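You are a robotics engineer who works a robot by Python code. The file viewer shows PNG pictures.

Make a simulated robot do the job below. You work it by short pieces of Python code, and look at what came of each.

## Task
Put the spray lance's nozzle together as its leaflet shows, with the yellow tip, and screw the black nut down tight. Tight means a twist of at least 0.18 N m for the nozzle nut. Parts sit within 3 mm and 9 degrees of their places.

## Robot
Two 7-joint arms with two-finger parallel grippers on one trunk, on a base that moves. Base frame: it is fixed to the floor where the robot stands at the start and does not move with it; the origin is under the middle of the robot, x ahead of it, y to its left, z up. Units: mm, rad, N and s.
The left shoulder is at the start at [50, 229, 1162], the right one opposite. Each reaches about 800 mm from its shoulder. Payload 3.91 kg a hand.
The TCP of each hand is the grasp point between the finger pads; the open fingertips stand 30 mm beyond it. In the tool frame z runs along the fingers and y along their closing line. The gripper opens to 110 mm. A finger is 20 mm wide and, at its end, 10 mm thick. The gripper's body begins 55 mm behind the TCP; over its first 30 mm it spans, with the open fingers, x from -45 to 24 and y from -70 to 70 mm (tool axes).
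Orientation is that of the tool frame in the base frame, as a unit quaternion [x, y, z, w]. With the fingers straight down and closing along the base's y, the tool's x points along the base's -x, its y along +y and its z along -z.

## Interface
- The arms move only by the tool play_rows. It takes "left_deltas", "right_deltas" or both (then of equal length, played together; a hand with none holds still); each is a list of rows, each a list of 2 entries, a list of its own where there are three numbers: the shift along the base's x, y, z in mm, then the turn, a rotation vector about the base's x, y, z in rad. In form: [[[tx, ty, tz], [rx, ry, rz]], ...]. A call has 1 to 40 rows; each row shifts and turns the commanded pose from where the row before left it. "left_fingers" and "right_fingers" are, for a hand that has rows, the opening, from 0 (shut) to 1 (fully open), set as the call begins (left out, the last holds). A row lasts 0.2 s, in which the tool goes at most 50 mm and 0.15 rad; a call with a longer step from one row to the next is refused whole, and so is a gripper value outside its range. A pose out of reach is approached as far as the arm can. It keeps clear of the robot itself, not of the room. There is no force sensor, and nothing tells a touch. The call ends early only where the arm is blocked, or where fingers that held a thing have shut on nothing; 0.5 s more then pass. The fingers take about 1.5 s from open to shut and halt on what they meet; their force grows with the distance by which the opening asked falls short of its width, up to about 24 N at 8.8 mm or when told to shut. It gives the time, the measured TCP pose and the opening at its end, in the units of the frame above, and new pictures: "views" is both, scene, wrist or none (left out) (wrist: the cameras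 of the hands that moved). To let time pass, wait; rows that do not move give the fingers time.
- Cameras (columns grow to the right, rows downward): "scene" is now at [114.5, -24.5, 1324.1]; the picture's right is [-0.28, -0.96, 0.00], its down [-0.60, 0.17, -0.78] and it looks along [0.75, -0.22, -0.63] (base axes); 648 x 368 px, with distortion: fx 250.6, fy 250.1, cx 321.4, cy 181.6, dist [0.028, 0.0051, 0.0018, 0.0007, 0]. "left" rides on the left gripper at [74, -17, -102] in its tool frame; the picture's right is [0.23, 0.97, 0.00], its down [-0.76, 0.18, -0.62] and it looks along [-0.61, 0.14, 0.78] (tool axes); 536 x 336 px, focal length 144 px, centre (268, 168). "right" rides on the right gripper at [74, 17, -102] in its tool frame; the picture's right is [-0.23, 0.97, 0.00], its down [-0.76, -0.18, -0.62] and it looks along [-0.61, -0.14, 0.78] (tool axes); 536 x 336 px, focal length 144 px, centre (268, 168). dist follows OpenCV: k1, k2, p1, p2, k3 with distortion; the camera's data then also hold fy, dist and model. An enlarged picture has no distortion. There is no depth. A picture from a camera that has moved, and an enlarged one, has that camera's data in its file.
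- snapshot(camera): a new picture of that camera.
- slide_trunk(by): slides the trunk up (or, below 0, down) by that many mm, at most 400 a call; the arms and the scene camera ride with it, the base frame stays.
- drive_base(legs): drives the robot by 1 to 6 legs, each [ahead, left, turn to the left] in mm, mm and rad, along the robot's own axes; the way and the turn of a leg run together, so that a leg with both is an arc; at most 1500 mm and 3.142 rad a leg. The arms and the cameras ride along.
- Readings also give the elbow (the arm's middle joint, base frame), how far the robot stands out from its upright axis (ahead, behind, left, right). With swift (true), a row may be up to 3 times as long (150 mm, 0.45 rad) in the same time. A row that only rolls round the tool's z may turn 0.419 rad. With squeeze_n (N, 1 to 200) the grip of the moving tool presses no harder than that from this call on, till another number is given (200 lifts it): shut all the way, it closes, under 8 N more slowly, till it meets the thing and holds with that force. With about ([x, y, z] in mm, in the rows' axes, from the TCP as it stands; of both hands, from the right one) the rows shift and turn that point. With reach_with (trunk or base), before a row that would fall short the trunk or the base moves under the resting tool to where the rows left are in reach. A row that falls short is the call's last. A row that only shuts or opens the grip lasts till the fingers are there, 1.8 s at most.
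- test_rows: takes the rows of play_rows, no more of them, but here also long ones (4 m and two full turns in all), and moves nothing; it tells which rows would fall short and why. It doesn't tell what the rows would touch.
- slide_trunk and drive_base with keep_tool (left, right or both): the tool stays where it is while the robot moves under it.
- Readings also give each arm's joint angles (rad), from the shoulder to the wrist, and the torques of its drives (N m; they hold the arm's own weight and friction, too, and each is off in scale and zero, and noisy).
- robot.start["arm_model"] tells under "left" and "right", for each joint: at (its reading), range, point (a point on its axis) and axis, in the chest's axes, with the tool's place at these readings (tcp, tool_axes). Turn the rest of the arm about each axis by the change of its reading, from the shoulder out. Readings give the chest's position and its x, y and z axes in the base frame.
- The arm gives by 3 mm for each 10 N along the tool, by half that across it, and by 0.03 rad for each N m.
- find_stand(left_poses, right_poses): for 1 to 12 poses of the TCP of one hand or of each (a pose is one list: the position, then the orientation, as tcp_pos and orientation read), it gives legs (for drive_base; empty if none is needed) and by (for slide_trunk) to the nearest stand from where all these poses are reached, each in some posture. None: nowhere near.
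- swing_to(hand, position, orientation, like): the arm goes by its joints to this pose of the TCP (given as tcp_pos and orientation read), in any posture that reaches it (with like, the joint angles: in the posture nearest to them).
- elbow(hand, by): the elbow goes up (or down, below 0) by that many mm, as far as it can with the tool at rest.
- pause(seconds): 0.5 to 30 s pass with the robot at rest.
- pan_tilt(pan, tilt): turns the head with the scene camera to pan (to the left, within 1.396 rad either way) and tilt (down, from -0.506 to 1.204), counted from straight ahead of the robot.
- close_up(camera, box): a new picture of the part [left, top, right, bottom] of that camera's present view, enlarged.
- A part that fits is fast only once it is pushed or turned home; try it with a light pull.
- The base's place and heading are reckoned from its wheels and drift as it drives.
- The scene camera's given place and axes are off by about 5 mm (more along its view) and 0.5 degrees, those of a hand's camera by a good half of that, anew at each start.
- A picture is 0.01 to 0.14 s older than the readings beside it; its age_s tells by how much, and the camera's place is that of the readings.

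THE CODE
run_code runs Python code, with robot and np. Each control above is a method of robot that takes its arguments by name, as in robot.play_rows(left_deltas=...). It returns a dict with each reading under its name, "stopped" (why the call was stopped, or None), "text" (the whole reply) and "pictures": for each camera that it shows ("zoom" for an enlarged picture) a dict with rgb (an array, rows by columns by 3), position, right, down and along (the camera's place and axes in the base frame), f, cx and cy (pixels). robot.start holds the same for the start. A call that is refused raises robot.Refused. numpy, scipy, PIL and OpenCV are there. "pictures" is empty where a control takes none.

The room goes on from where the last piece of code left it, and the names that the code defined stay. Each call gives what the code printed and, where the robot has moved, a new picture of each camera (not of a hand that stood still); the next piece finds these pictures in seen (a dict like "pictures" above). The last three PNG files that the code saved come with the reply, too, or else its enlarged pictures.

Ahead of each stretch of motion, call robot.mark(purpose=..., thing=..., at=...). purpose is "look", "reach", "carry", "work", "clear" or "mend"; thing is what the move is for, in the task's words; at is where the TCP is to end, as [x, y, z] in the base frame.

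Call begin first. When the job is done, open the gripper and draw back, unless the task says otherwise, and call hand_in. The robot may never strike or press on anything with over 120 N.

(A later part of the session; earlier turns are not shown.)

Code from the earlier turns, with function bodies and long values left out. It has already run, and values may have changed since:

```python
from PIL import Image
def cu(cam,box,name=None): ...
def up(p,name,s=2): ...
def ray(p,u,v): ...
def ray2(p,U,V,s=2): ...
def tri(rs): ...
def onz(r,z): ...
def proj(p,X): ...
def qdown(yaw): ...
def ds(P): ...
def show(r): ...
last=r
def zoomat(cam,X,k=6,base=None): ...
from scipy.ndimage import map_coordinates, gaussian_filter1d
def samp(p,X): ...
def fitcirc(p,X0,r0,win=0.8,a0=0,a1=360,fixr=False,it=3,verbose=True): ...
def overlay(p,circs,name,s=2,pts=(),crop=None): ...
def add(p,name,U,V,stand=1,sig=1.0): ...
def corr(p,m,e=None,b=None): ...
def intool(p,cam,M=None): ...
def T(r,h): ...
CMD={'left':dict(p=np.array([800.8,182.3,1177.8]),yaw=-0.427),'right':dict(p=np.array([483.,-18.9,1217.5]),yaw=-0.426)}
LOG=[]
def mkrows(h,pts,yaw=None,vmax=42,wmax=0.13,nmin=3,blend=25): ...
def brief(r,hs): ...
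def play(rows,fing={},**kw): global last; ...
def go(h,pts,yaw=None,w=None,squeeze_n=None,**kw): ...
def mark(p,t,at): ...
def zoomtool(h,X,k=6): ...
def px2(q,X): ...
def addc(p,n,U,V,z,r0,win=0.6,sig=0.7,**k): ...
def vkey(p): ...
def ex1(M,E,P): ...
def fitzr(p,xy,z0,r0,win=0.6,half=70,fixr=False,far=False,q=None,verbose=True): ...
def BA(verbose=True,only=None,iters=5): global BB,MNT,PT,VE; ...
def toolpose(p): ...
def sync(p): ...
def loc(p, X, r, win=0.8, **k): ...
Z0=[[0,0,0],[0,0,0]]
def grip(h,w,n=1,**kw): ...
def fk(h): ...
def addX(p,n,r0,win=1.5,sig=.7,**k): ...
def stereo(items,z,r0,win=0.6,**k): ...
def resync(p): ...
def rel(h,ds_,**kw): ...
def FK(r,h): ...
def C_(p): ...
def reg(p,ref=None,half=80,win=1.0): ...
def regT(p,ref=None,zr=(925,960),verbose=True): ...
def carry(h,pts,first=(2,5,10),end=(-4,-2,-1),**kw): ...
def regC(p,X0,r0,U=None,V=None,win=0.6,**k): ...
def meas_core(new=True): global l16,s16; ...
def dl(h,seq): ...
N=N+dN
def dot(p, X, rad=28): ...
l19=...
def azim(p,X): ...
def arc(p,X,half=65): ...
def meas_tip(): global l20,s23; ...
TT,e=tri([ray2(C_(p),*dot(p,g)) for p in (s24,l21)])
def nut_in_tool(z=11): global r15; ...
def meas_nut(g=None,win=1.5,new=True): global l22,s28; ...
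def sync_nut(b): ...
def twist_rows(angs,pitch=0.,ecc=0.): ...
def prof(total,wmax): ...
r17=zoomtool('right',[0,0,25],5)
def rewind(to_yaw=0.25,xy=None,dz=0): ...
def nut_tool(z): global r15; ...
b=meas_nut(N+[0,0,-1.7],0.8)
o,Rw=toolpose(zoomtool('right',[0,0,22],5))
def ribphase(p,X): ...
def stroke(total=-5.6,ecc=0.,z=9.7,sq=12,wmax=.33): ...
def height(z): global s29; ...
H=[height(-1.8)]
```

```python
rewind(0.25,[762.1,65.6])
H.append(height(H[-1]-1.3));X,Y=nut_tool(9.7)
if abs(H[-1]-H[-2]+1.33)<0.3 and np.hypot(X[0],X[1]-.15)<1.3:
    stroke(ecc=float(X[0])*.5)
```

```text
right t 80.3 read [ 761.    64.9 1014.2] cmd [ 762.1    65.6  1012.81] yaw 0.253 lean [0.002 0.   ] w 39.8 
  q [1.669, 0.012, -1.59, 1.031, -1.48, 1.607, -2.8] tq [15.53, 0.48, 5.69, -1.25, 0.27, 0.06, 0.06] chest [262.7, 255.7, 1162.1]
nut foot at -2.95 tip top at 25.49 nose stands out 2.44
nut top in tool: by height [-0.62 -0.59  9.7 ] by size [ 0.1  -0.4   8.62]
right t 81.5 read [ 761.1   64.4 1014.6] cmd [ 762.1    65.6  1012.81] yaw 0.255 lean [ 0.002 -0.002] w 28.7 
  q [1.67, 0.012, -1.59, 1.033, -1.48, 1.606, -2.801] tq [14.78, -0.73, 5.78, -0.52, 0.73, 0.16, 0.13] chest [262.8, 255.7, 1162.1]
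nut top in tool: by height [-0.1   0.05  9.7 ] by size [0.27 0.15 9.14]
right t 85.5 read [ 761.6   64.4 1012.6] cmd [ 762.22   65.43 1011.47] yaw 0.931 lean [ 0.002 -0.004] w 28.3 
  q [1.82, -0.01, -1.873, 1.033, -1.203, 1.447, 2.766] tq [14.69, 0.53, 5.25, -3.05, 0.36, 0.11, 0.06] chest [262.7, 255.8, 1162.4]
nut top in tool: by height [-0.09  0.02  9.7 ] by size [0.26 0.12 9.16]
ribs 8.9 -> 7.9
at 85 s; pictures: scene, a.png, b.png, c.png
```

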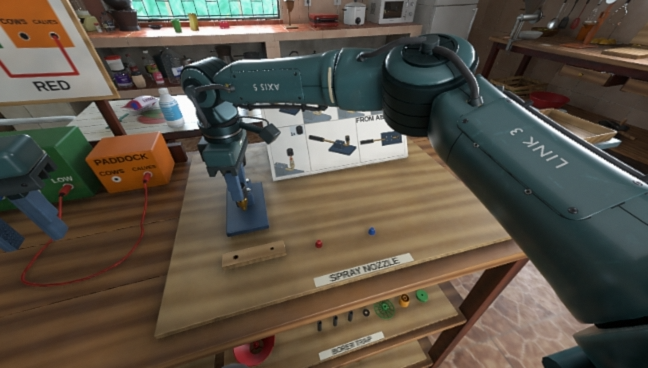

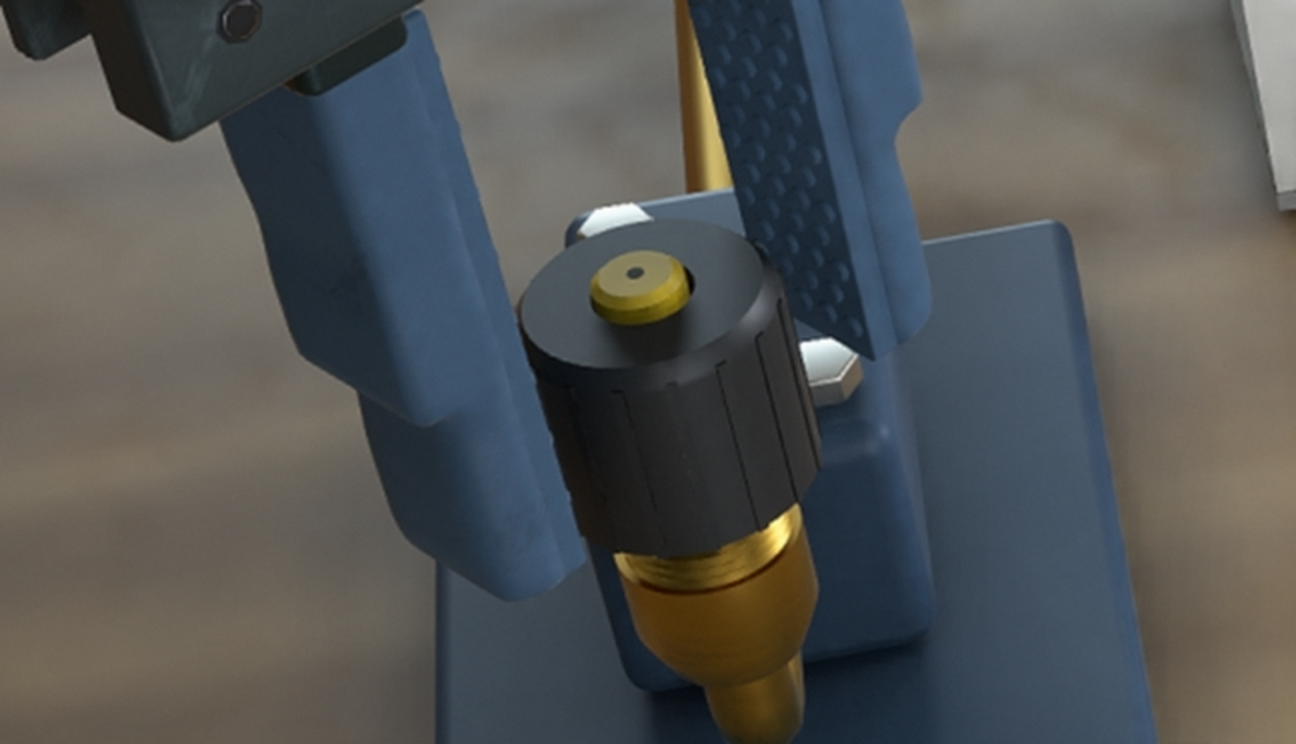

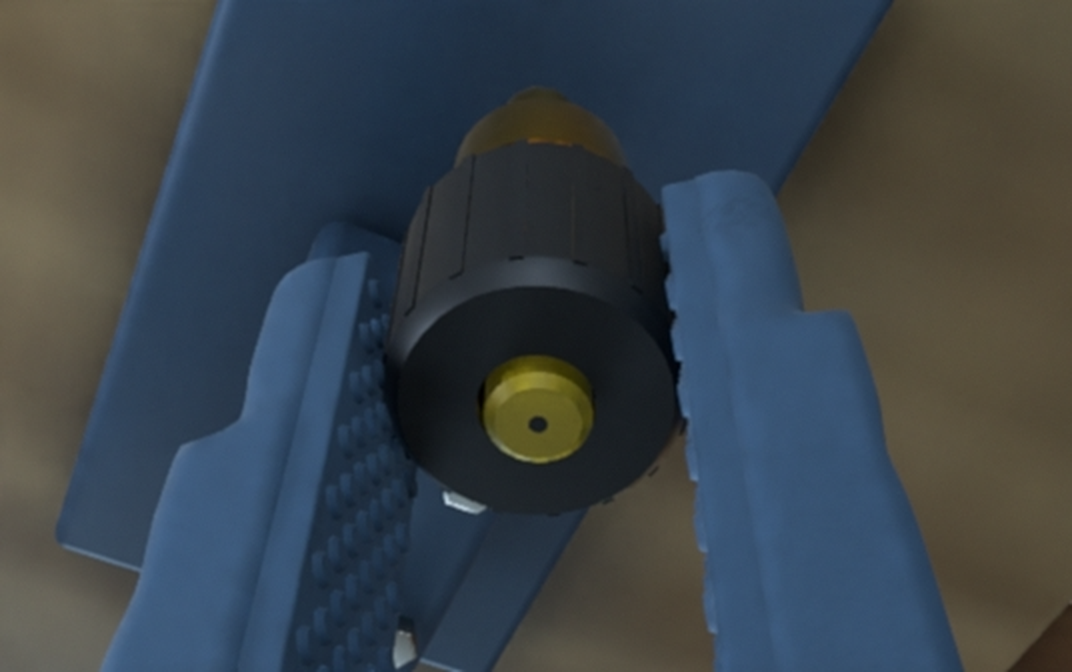

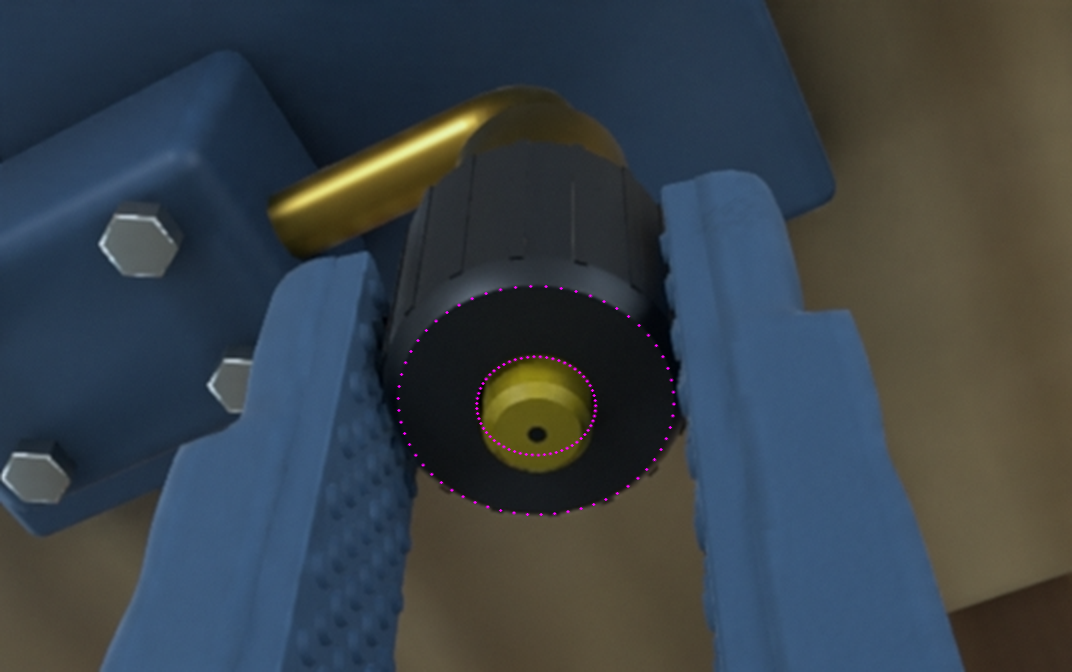

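```python
def cycle(parts=(-2.8,-2.8)):
    rewind(0.25,[762.0,65.4])
    H.append(height(H[-1]-1.3));X,Y=nut_tool(9.3)
    if abs(H[-1]-H[-2]+1.33)>0.35 or np.hypot(X[0],X[1]-.15)>1.5: print('check');return
    for i,a in enumerate(parts):
        stroke(a,ecc=float(X[0]+Y[0])*.3,z=9.3,sq=12 if i==0 else None)
        if abs(last['right_joint torques'][6]-0.08)>0.1 or last['stopped']: print('torque rises');break
cycle()
```

```text
right t 89.3 read [ 760.5   64.4 1013.2] cmd [ 762.     65.4  1011.47] yaw 0.257 lean [0.002 0.002] w 40.3 
  q [1.665, 0.019, -1.587, 1.04, -1.482, 1.602, -2.801] tq [14.54, -0.82, 5.91, -1.71, 0.23, 0.08, 0.12] chest [262.7, 255.8, 1162.4]
nut foot at -4.31 tip top at 25.53 nose stands out 3.83
nut top in tool: by height [0.08 0.21 9.3 ] by size [-0.34  0.1   9.93]
right t 90.5 read [ 760.5   64.4 1013.1] cmd [ 762.     65.4  1011.47] yaw 0.257 lean [0.002 0.002] w 28.5 
  q [1.665, 0.016, -1.587, 1.037, -1.482, 1.604, -2.801] tq [14.78, -0.83, 6.21, -1.18, 0.25, -0.41, 0.15] chest [262.5, 255.6, 1162.4]
nut top in tool: by height [0.06 0.26 9.3 ] by size [-0.27  0.17  9.8 ]
right t 92.9 read [ 762.8   64.8 1013.5] cmd [ 762.14   65.46 1010.8 ] yaw -2.549 lean [ 0.004 -0.001] w 28.5 
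  q [1.73, 0.009, -1.696, 1.033, -1.375, 1.541, -0.005] tq [13.75, 0.84, 4.29, -1.35, 0.55, 1.19, 0.13] chest [263.1, 255.1, 1161.1]
nut top in tool: by height [0.18 0.26 9.3 ] by size [-0.07  0.19  9.68]
ribs -6.8 -> 9.6
nut top in tool: by height [0.2  0.25 9.3 ] by size [-0.02  0.19  9.64]
right t 95.2 read [ 762.3   64.1 1013. ] cmd [ 762.03   65.36 1010.14] yaw 0.929 lean [ 0.004 -0.003] w 28.5 
  q [1.813, -0.007, -1.862, 1.038, -1.215, 1.449, 2.775] tq [13.54, -0.5, 4.38, -1.89, 0.76, 0.21, 0.13] chest [263.5, 255.7, 1162.0]
nut top in tool: by height [0.4  0.16 9.3 ] by size [0.02 0.06 9.87]
ribs 9.5 -> -9.7
at 95 s; pictures: scene, a.png, b.png, c.png
```

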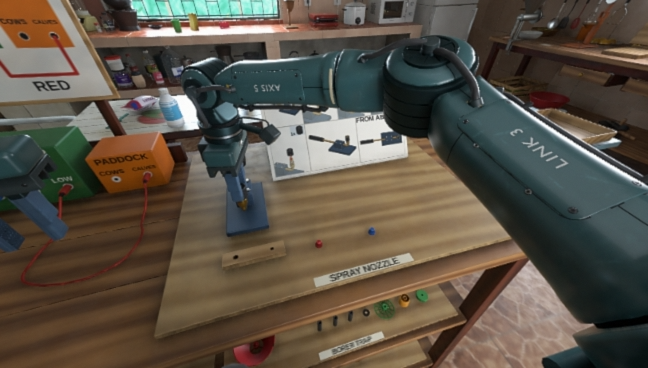

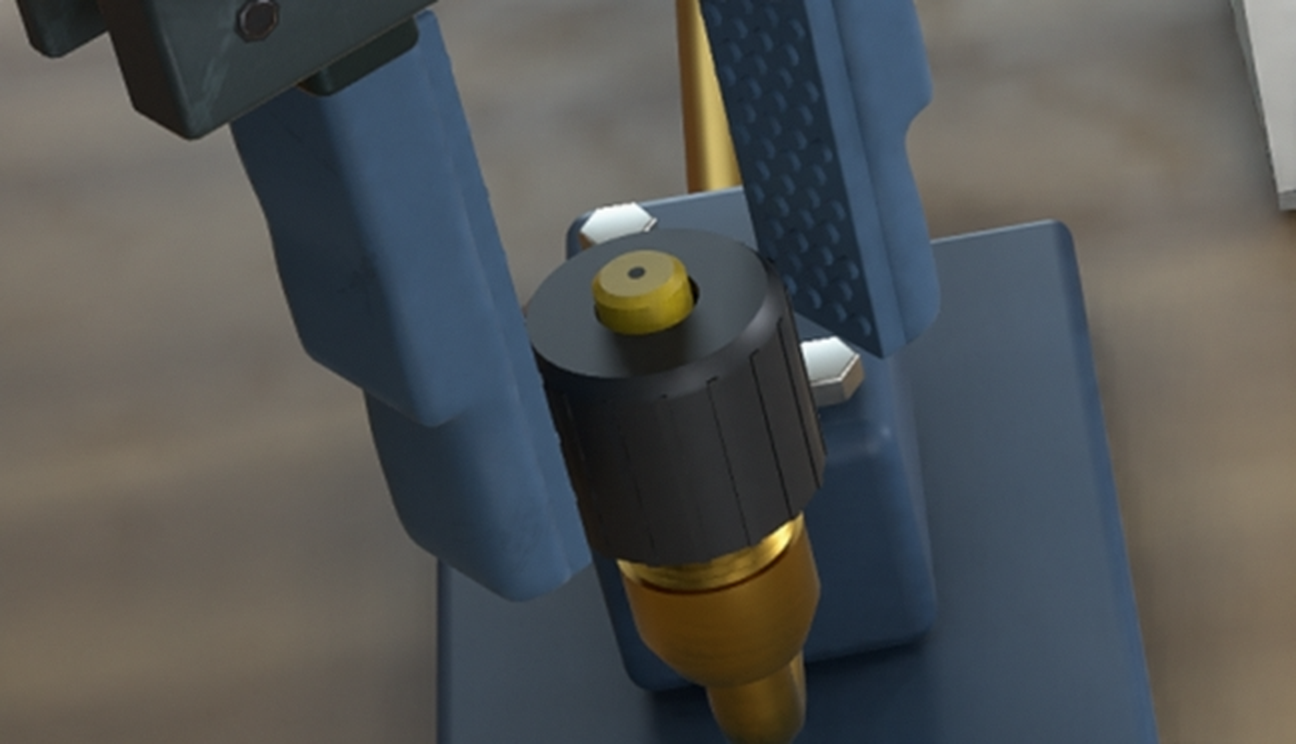

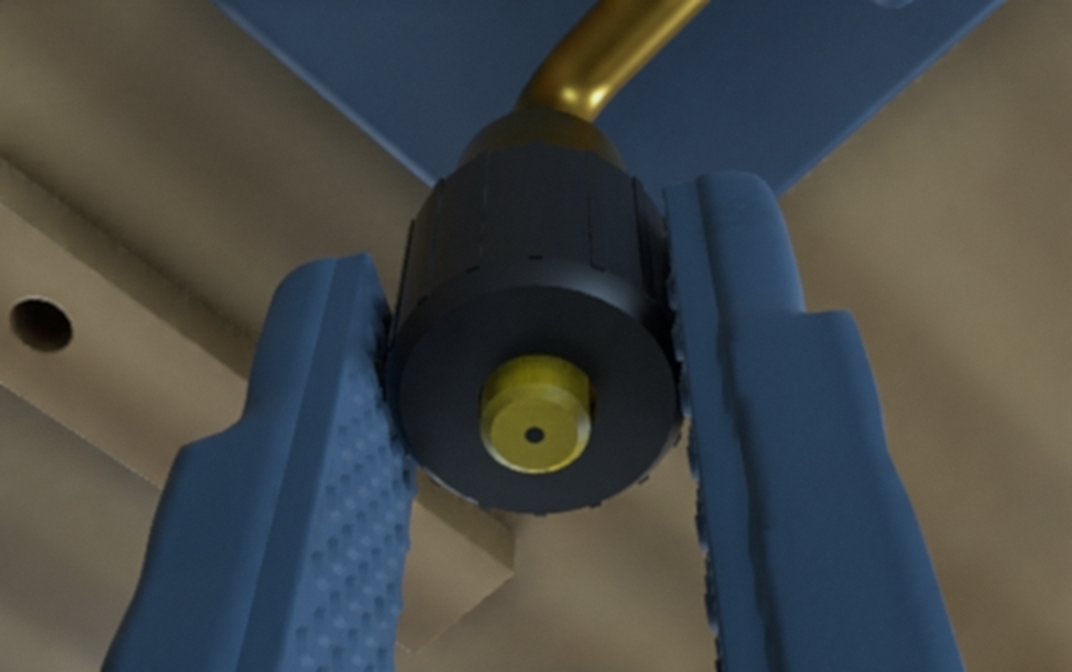

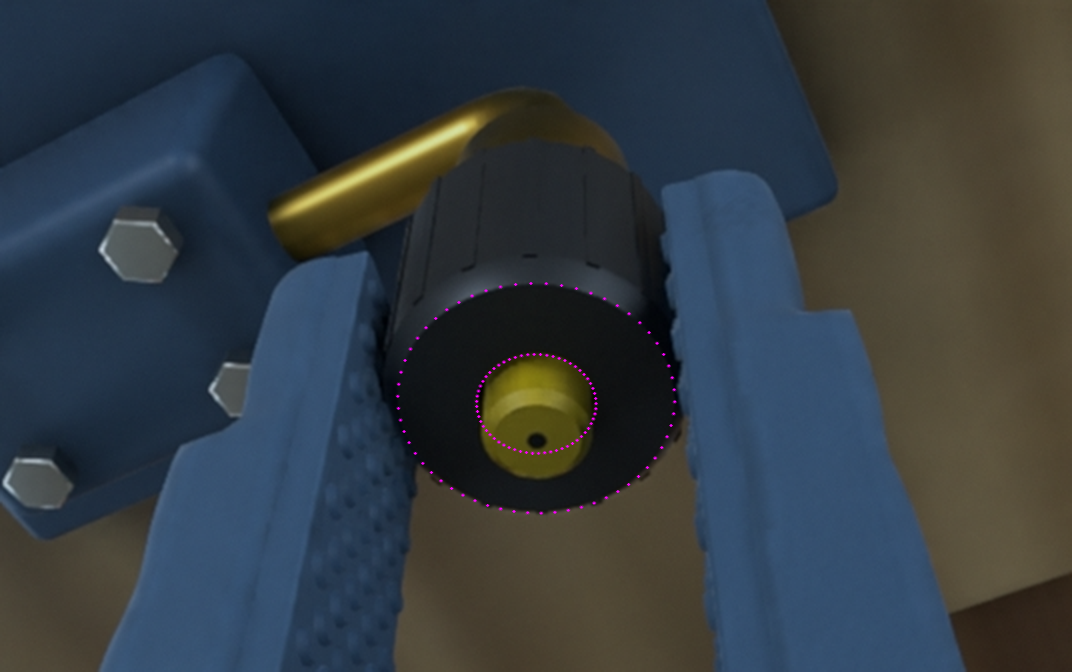

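```python
cycle((-1.4,-1.4,-1.4,-1.4))
```

```text
right t 99.1 read [ 760.4   61.8 1011.5] cmd [ 762.     65.4  1010.14] yaw 0.255 lean [-0.001 -0.004] w 39.6 
  q [1.663, 0.017, -1.59, 1.038, -1.485, 1.606, -2.803] tq [15.15, -0.69, 5.12, -1.46, 0.19, 0.1, 0.09] chest [263.5, 255.9, 1162.0]
nut foot at -5.64 tip top at 25.45 nose stands out 5.09
nut top in tool: by height [-1.22  1.07  9.3 ] by size [-0.84  1.17  8.75]
check
at 99 s; pictures: scene, right, a.png, c.png
```

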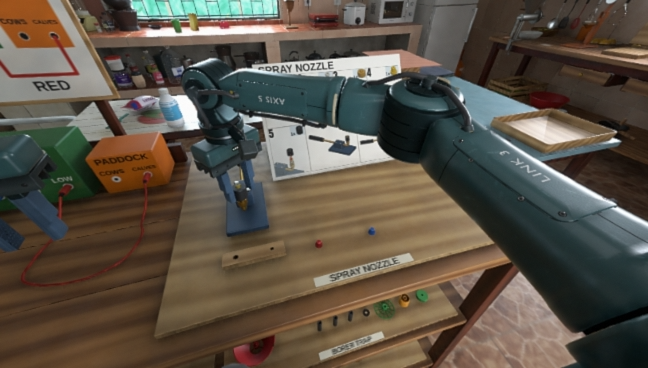

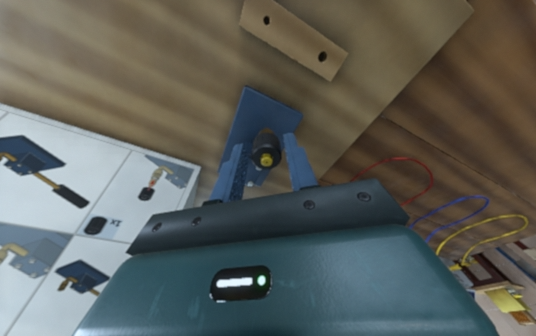

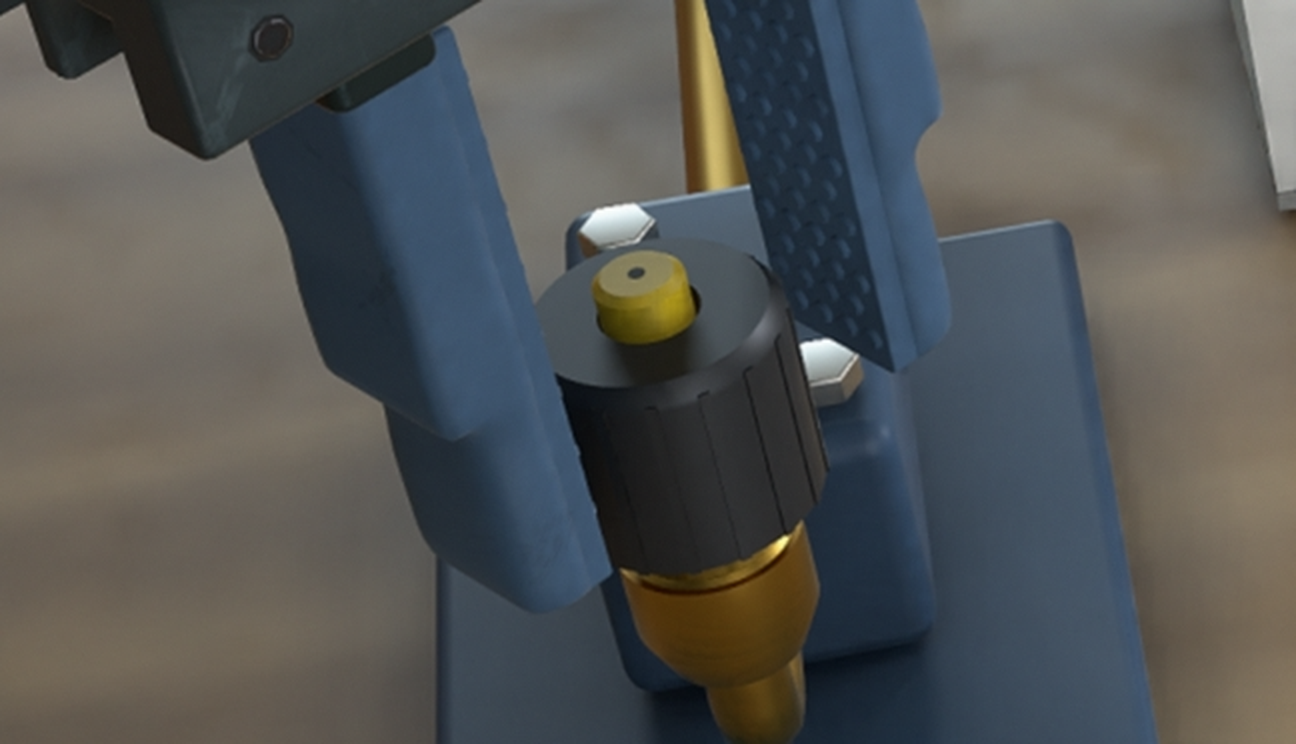

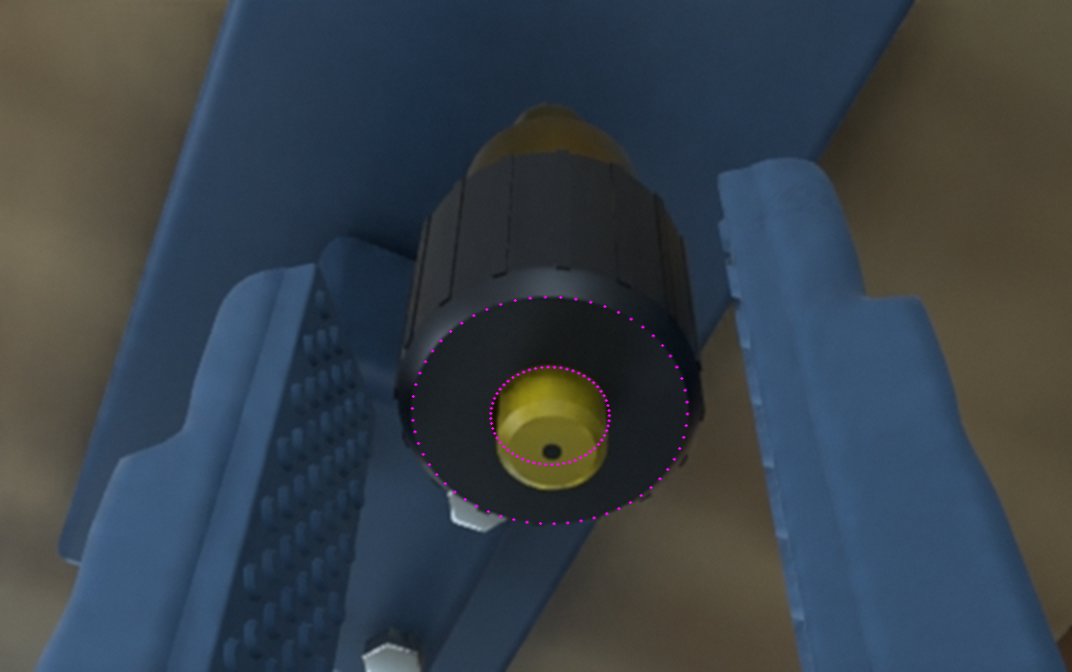

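```python
play({'right':[[[0.3,0.5,0],[0,0,0]]]+[Z0]*3},{'right':0},squeeze_n=12)
if last['right_gripper_width']<29.5:
    X,Y=nut_tool(9.0);ecc=float(X[0]+Y[0])*.4
    for a in (-1.4,)*4:
        stroke(a,ecc=ecc,z=9.0,sq=None,wmax=.3)
        if abs(last['right_joint torques'][6]-0.08)>0.1 or last['stopped']: print('torque rises');break
```

```text
right t 100.6 read [ 760.9   65.2 1012. ] cmd [ 762.3    65.9  1010.14] yaw 0.253 lean [0.002 0.   ] w 27.9 
  q [1.662, 0.017, -1.588, 1.038, -1.485, 1.602, -2.796] tq [14.49, -0.12, 5.33, -1.34, 0.15, 0.0, 0.04] chest [263.4, 255.9, 1162.0]
nut top in tool: by height [-0.19  0.19  9.  ] by size [-0.26  0.17  9.1 ]
nut top in tool: by height [-0.18  0.19  9.  ] by size [-0.29  0.16  9.17]
right t 102.4 read [ 761.6   66.8 1011. ] cmd [ 762.4    66.11 1009.8 ] yaw -1.152 lean [-0.001 -0.002] w 27.9 
  q [1.702, 0.009, -1.656, 1.03, -1.415, 1.569, -1.401] tq [14.9, 0.07, 5.5, -1.71, 0.22, -0.03, 0.1] chest [262.9, 255.2, 1161.0]
nut top in tool: by height [-0.15  0.14  9.  ] by size [-0.17  0.13  9.04]
ribs -2.4 -> -2.2
nut top in tool: by height [-0.12  0.14  9.  ] by size [-0.06  0.16  8.9 ]
right t 104.1 read [ 762.    65.1 1010.4] cmd [ 762.62   66.04 1009.47] yaw -2.551 lean [-0.001  0.002] w 28.0 
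  q [1.724, 0.005, -1.698, 1.025, -1.374, 1.543, -0.01] tq [13.42, 0.26, 5.03, -1.69, 0.3, 0.01, 0.19] chest [262.8, 255.3, 1161.0]
nut top in tool: by height [0.22 0.14 9.  ] by size [0.17 0.13 9.08]
ribs -2.2 -> -10.3
torque rises
at 104 s; pictures: scene, right, b.png, c.png
```

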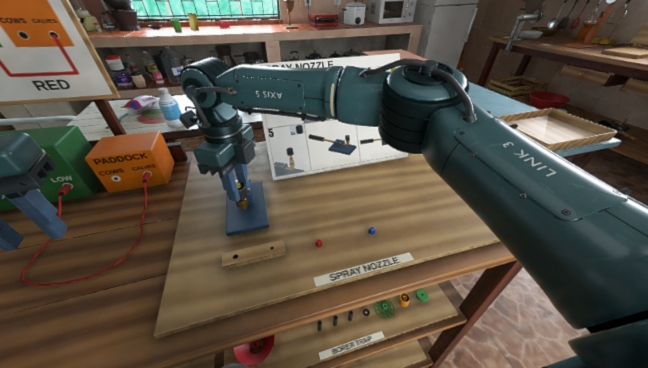

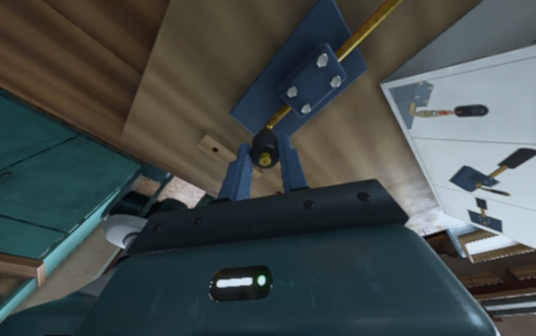

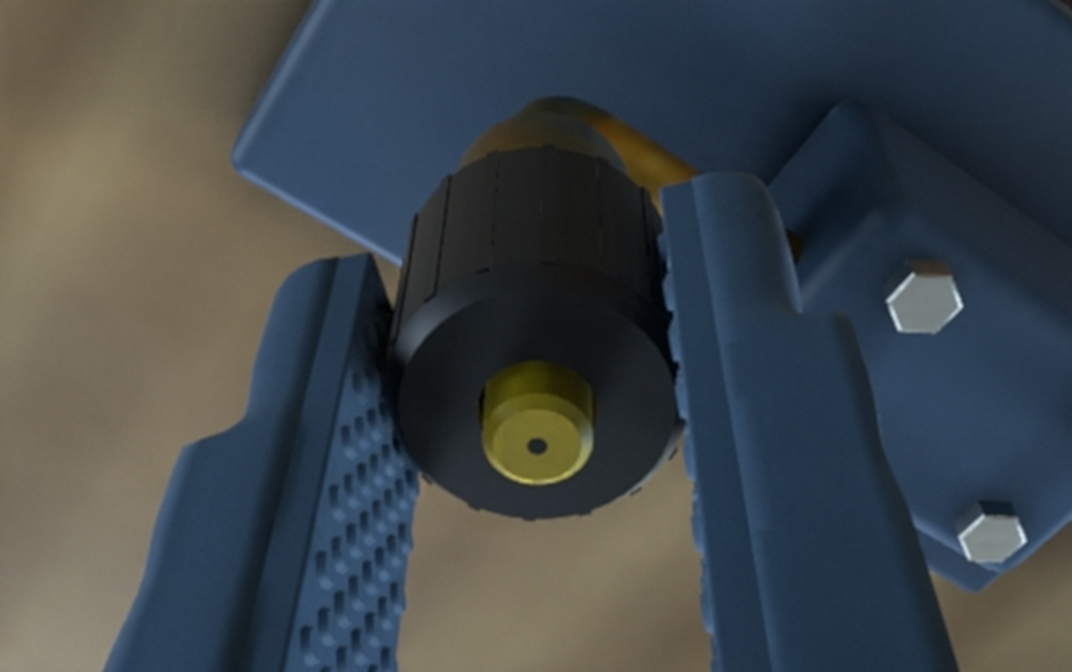

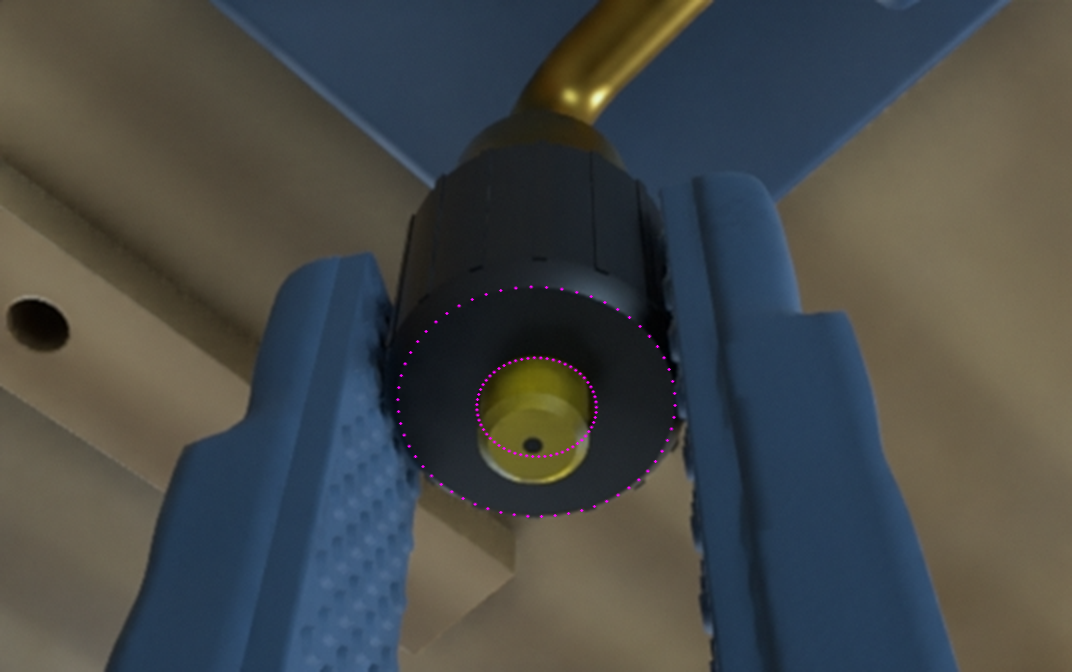

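```python
free=[l[3]['right_joint torques'][6] for l in LOG if l[3]['time']<59];print('free j7',np.mean(free).round(3),np.std(free).round(3),len(free))
STR=[]
def strip():
    X,Y=nut_tool(9.0);q=intool(r15,'right');an=np.radians(np.arange(-45,65,.1));zs=np.arange(0,7,.1)
    P=np.stack([X[0]+14.6*np.cos(an)[None]+0*zs[:,None],X[1]+14.6*np.sin(an)[None]+0*zs[:,None],X[2]+zs[:,None]+0*an[None]],-1)
    I=samp(q,P).mean(2);I=(I-gaussian_filter1d(I,30,axis=1))*10+128;STR.append(I.clip(0,255).astype(np.uint8))
    Image.fromarray(np.vstack(STR)).save('b.png')
strip()
for i in range(3):
    play({'right':twist_rows([-.08,-.14,-.08],1.0,0.)});strip()
    if last['right_joint torques'][6]>0.3 or last['stopped']: break
```

```text
free j7 0.071 0.027 30
nut top in tool: by height [0.21 0.13 9.  ] by size [0.15 0.12 9.08]
right t 105.0 read [ 761.9   65.  1010.3] cmd [ 762.62   66.04 1009.42] yaw -2.843 lean [ 0.004 -0.001] w 28.5 
  q [1.73, 0.007, -1.71, 1.03, -1.365, 1.534, 0.281] tq [13.86, 0.2, 4.73, -1.55, 0.4, -0.05, 0.28] chest [262.7, 255.3, 1161.0]
nut top in tool: by height [0.31 0.13 9.  ] by size [0.52 0.19 8.68]
right t 106.0 read [ 761.3   63.  1009.9] cmd [ 762.62   66.04 1009.37] yaw 3.138 lean [ 0.004 -0.   ] w 28.9 
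  q [1.738, 0.012, -1.723, 1.042, -1.354, 1.525, 0.593] tq [14.53, -0.33, 5.56, -1.07, 0.67, 0.02, 0.2] chest [263.1, 255.0, 1161.0]
nut top in tool: by height [1.5  0.03 9.  ] by size [1.85 0.13 8.45]
right t 106.9 read [ 761.    63.5 1009.8] cmd [ 762.62   66.04 1009.32] yaw 2.843 lean [-0.004 -0.001] w 28.6 
  q [1.744, 0.007, -1.735, 1.035, -1.339, 1.524, 0.883] tq [14.98, -1.11, 5.85, -2.16, 0.57, -0.23, 0.25] chest [262.8, 255.0, 1161.0]
nut top in tool: by height [1.92 0.06 9.  ] by size [2.07 0.1  8.78]
at 107 s; pictures: scene, right, c.png, b.png
```

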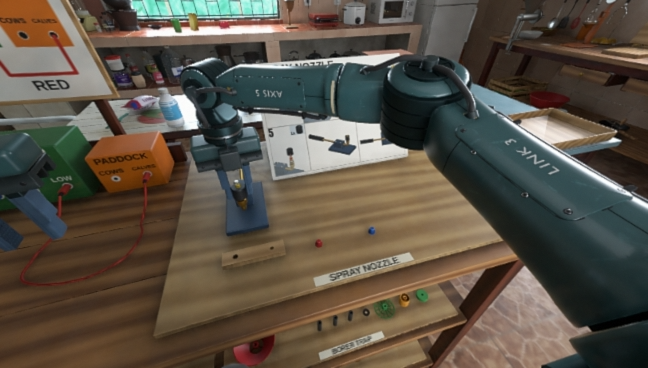

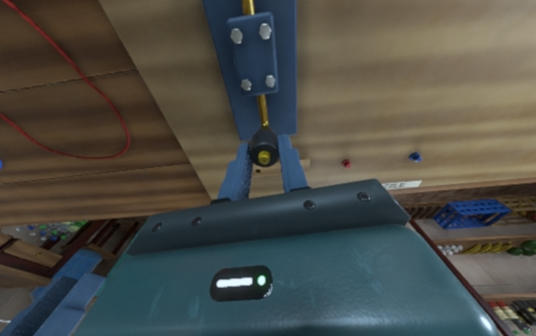

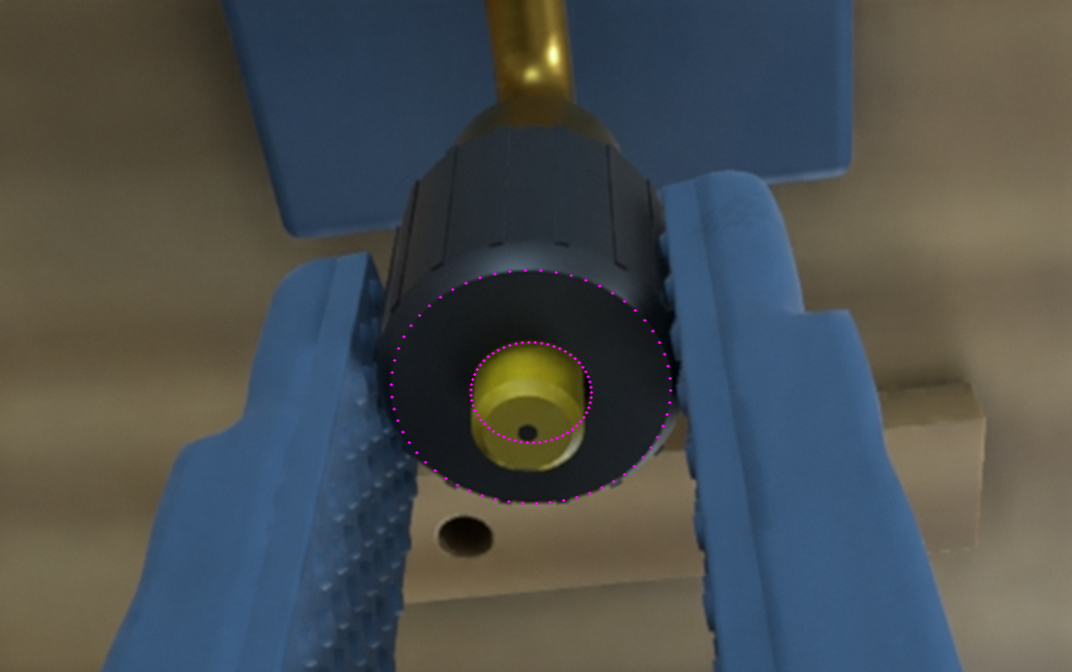

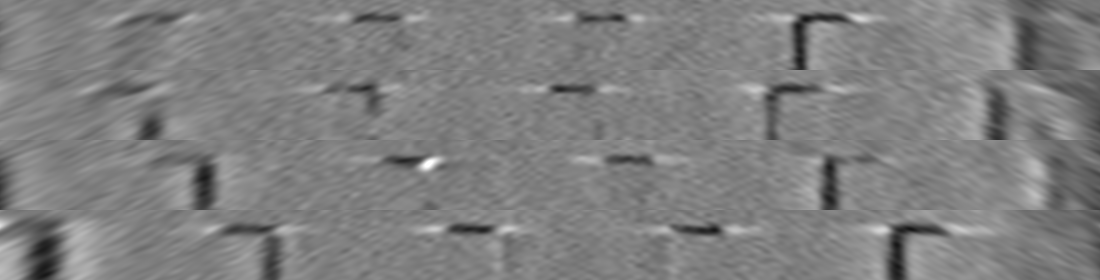

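```python
grip('right',0,squeeze_n=22);strip()
for i in range(3):
    play({'right':twist_rows([-.05,-.07,-.04],0.5,1.0)});strip()
    if last['right_joint torques'][6]>0.38 or last['stopped']: break
```

```text
right t 107.4 read [ 761.    63.5 1009.8] cmd [ 762.62   66.04 1009.32] yaw 2.836 lean [-0.002 -0.002] w 28.3 
  q [1.744, 0.007, -1.735, 1.037, -1.339, 1.524, 0.887] tq [14.4, -0.64, 5.42, -2.27, 0.34, -0.08, 0.06] chest [262.9, 255.1, 1161.0]
nut top in tool: by height [ 1.9 -0.   9. ] by size [2.08 0.04 8.74]
right t 108.3 read [ 761.4   66.  1009.8] cmd [ 762.68   66.19 1009.31] yaw 2.692 lean [-0.005 -0.003] w 28.2 
  q [1.747, 0.002, -1.742, 1.026, -1.332, 1.522, 1.03] tq [14.72, -1.17, 5.63, -2.42, 0.7, -0.25, 0.32] chest [262.8, 254.9, 1161.0]
nut top in tool: by height [1.09 0.09 9.  ] by size [1.26 0.14 8.73]
right t 109.2 read [ 761.6   65.9 1009.9] cmd [ 762.76   66.33 1009.3 ] yaw 2.520 lean [-0.002 -0.006] w 28.3 
  q [1.752, 0.002, -1.751, 1.031, -1.326, 1.515, 1.201] tq [14.37, 0.53, 5.57, -2.4, 0.46, -0.17, 0.1] chest [263.0, 255.1, 1161.0]
nut top in tool: by height [ 0.83 -0.    9.  ] by size [1.03 0.05 8.69]
right t 110.1 read [ 761.8   65.8 1010.1] cmd [ 762.87   66.45 1009.29] yaw 2.360 lean [-0.002 -0.004] w 27.8 
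  q [1.756, 0.0, -1.758, 1.028, -1.318, 1.513, 1.36] tq [16.1, 0.19, 6.4, -1.73, 0.7, 0.05, 0.29] chest [263.2, 254.9, 1161.0]
nut top in tool: by height [0.71 0.09 9.  ] by size [0.78 0.11 8.89]
at 110 s; pictures: scene, right, c.png, b.png
```

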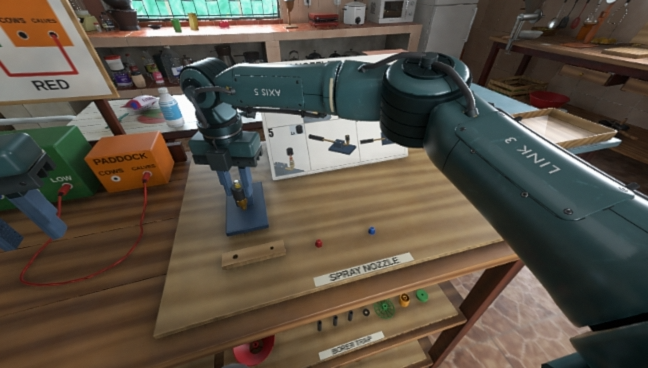

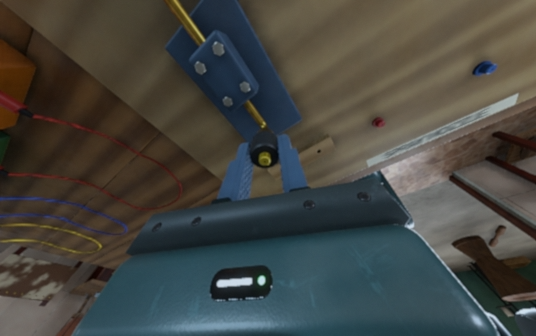

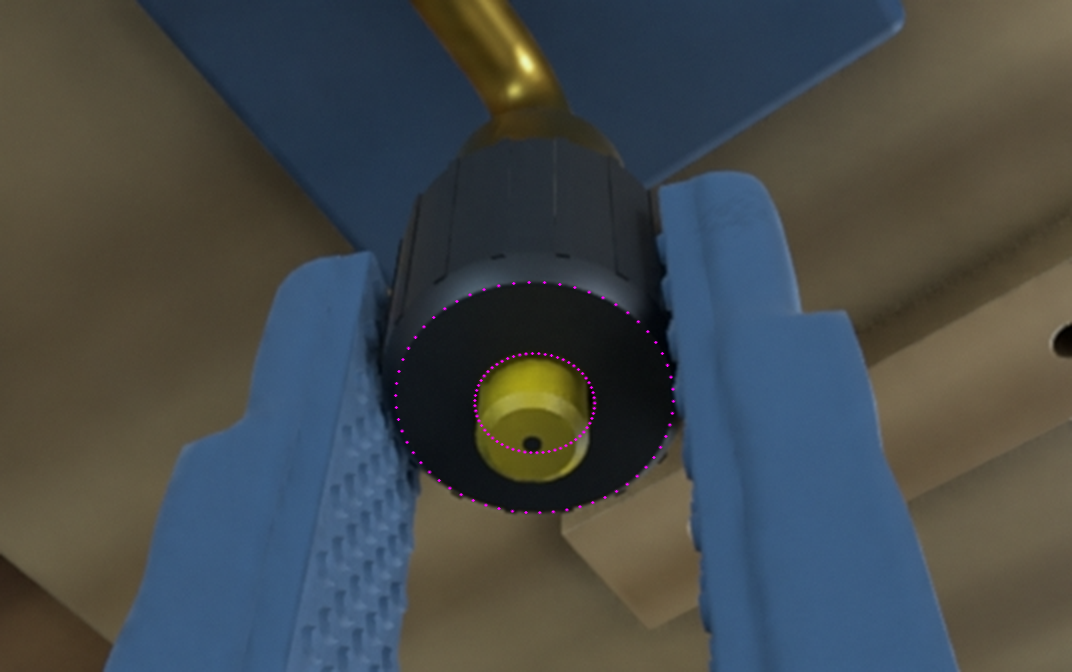

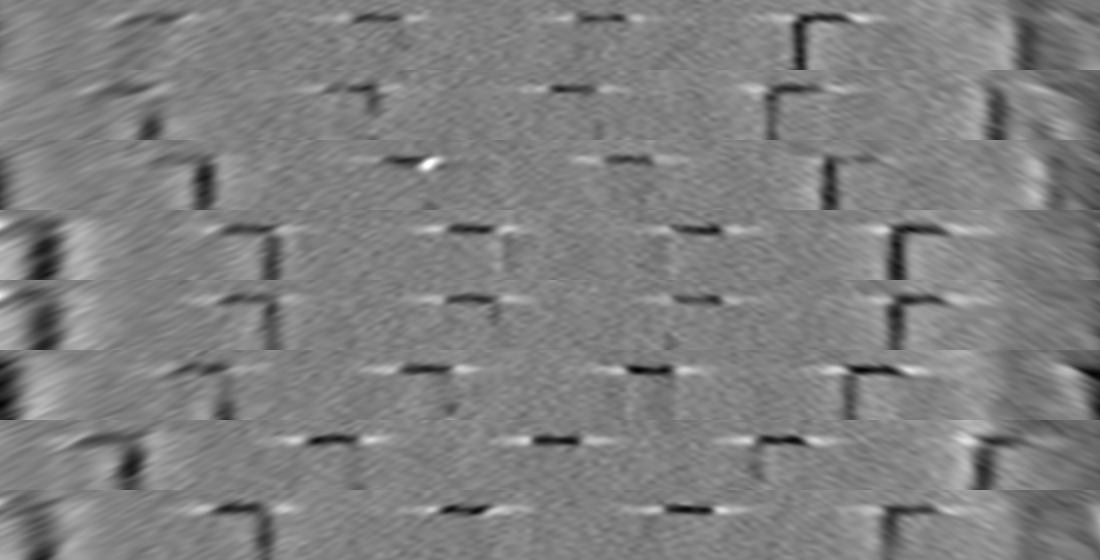

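```python
play({'right':twist_rows([-.04,-.06,-.05,-.03],0.,0.7)},{'right':0},squeeze_n=200);strip()
if last['right_joint torques'][6]<0.34:
    play({'right':twist_rows([-.04,-.04],0.,0.7)});strip()
```

```text
right t 111.2 read [ 761.3   66.5 1010.1] cmd [ 762.96   66.53 1009.29] yaw 2.188 lean [-0.001 -0.002] w 28.4 
  q [1.761, -0.002, -1.766, 1.03, -1.311, 1.508, 1.531] tq [15.43, -1.08, 5.68, -2.39, 0.54, -0.44, 0.45] chest [262.8, 255.0, 1161.0]
nut top in tool: by height [1.53 0.04 9.  ] by size [1.62 0.06 8.87]
at 111 s; pictures: scene, right, c.png, b.png
```

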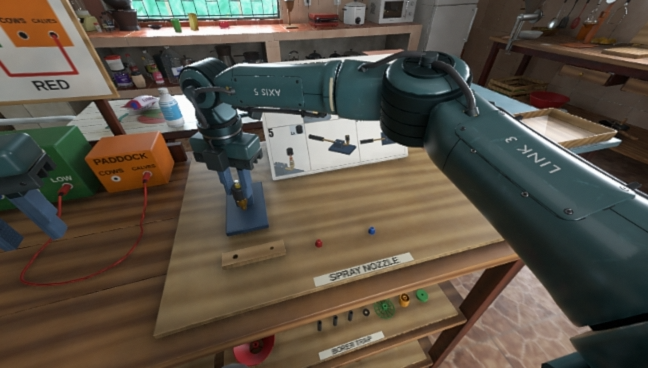

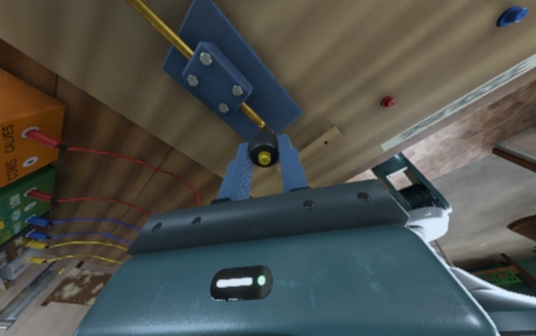

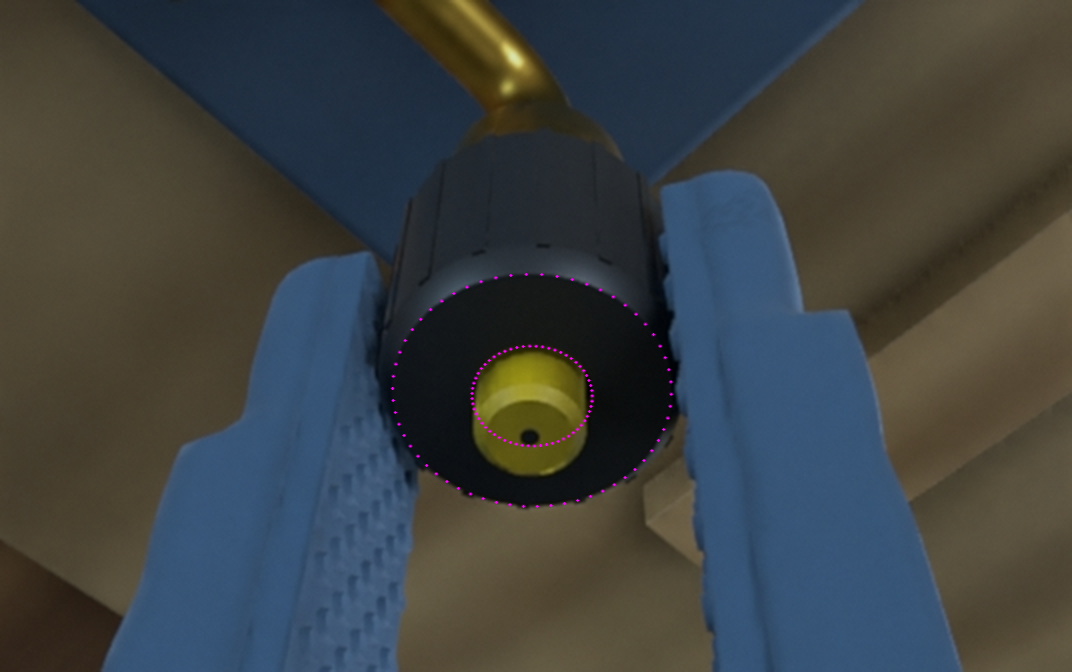

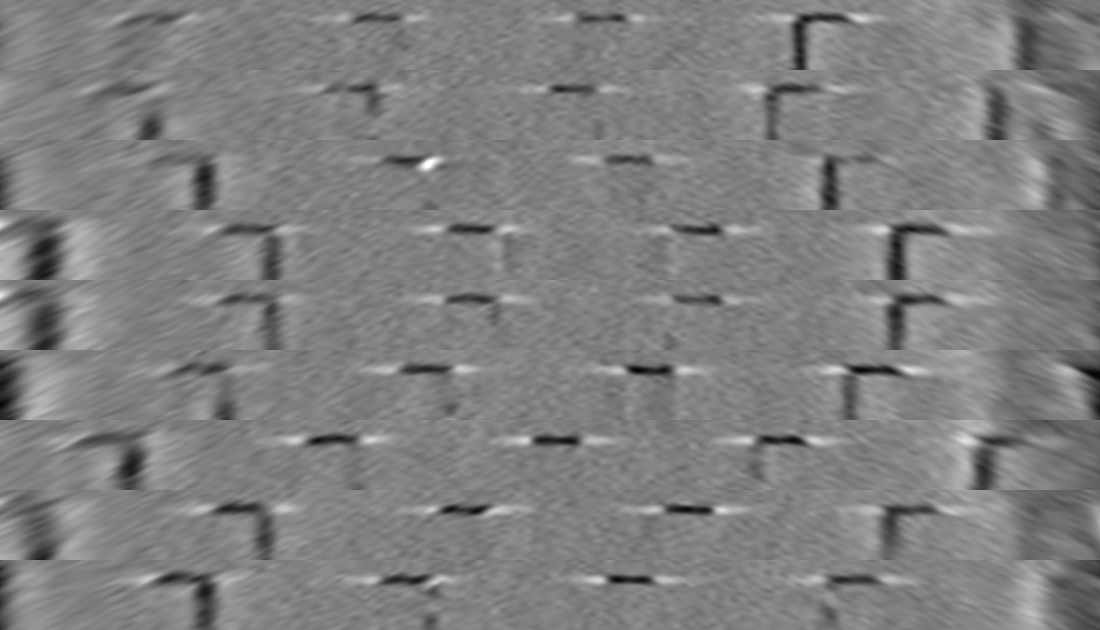

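```python
p=CMD['right']['p'].copy();tgt=[660,-30,1140]
rows=[Z0]+carry('right',[[p[0],p[1],1095],tgt],first=(4,),end=(),vmax=35,blend=35)
t=robot.test_rows(right_deltas=rows)['text'];print(t)
if t.startswith('every'):
    mark('clear','black nut',tgt)
    grip('right',70)
    play({'right':rows[1:]})
    height(-6.4)
    l23=zoomat('left',N+[0,0,8],4.5);regT(l23,l19,(942,962));up(l23,'b.png')
    s30=zoomat('scene',N+[0,0,10],9);regT(s30,zr=(925,955))
    t_,e=tri([ray2(C_(p_),*dot(p_,TT)) for p_ in (s30,l23)]);print('tip top - mouth',t_-N,e)
    s31=zoomat('scene',[585,-75,908],5)
    overlay(C_(s31),[(PT['red'],4),(PT['blue'],4)],'c.png')
```

```text
every row is in reach
right t 112.1 read [ 760.6   65.6 1010.3] cmd [ 762.96   66.53 1009.29] yaw 2.172 lean [ 0.001 -0.003] w 69.5 
  q [1.763, 0.0, -1.766, 1.033, -1.309, 1.506, 1.548] tq [14.52, 0.9, 5.21, -2.41, 0.18, 0.05, 0.04] chest [262.9, 255.2, 1161.0]
right t 114.5 read [ 658.8  -31.6 1143.1] cmd [ 660.  -30. 1140.] yaw 2.174 lean [ 0.002 -0.001] w 69.5 
  q [2.016, 0.438, -1.669, 1.464, -1.182, 1.707, 1.574] tq [13.19, -0.45, 6.33, -2.84, 0.24, 0.08, 0.08] chest [263.6, 256.7, 1161.6]
nut foot at -6.42 tip top at 25.49 nose stands out 5.91
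 shift [-0.41 -1.08 -0.  ]
 shift [ 0.2  -0.32 -0.  ]
tip top - mouth [-0.08183683  0.30354509 25.53281979] [0.05, 0.05]
at 115 s; pictures: scene, right, a.png, b.png, c.png
```

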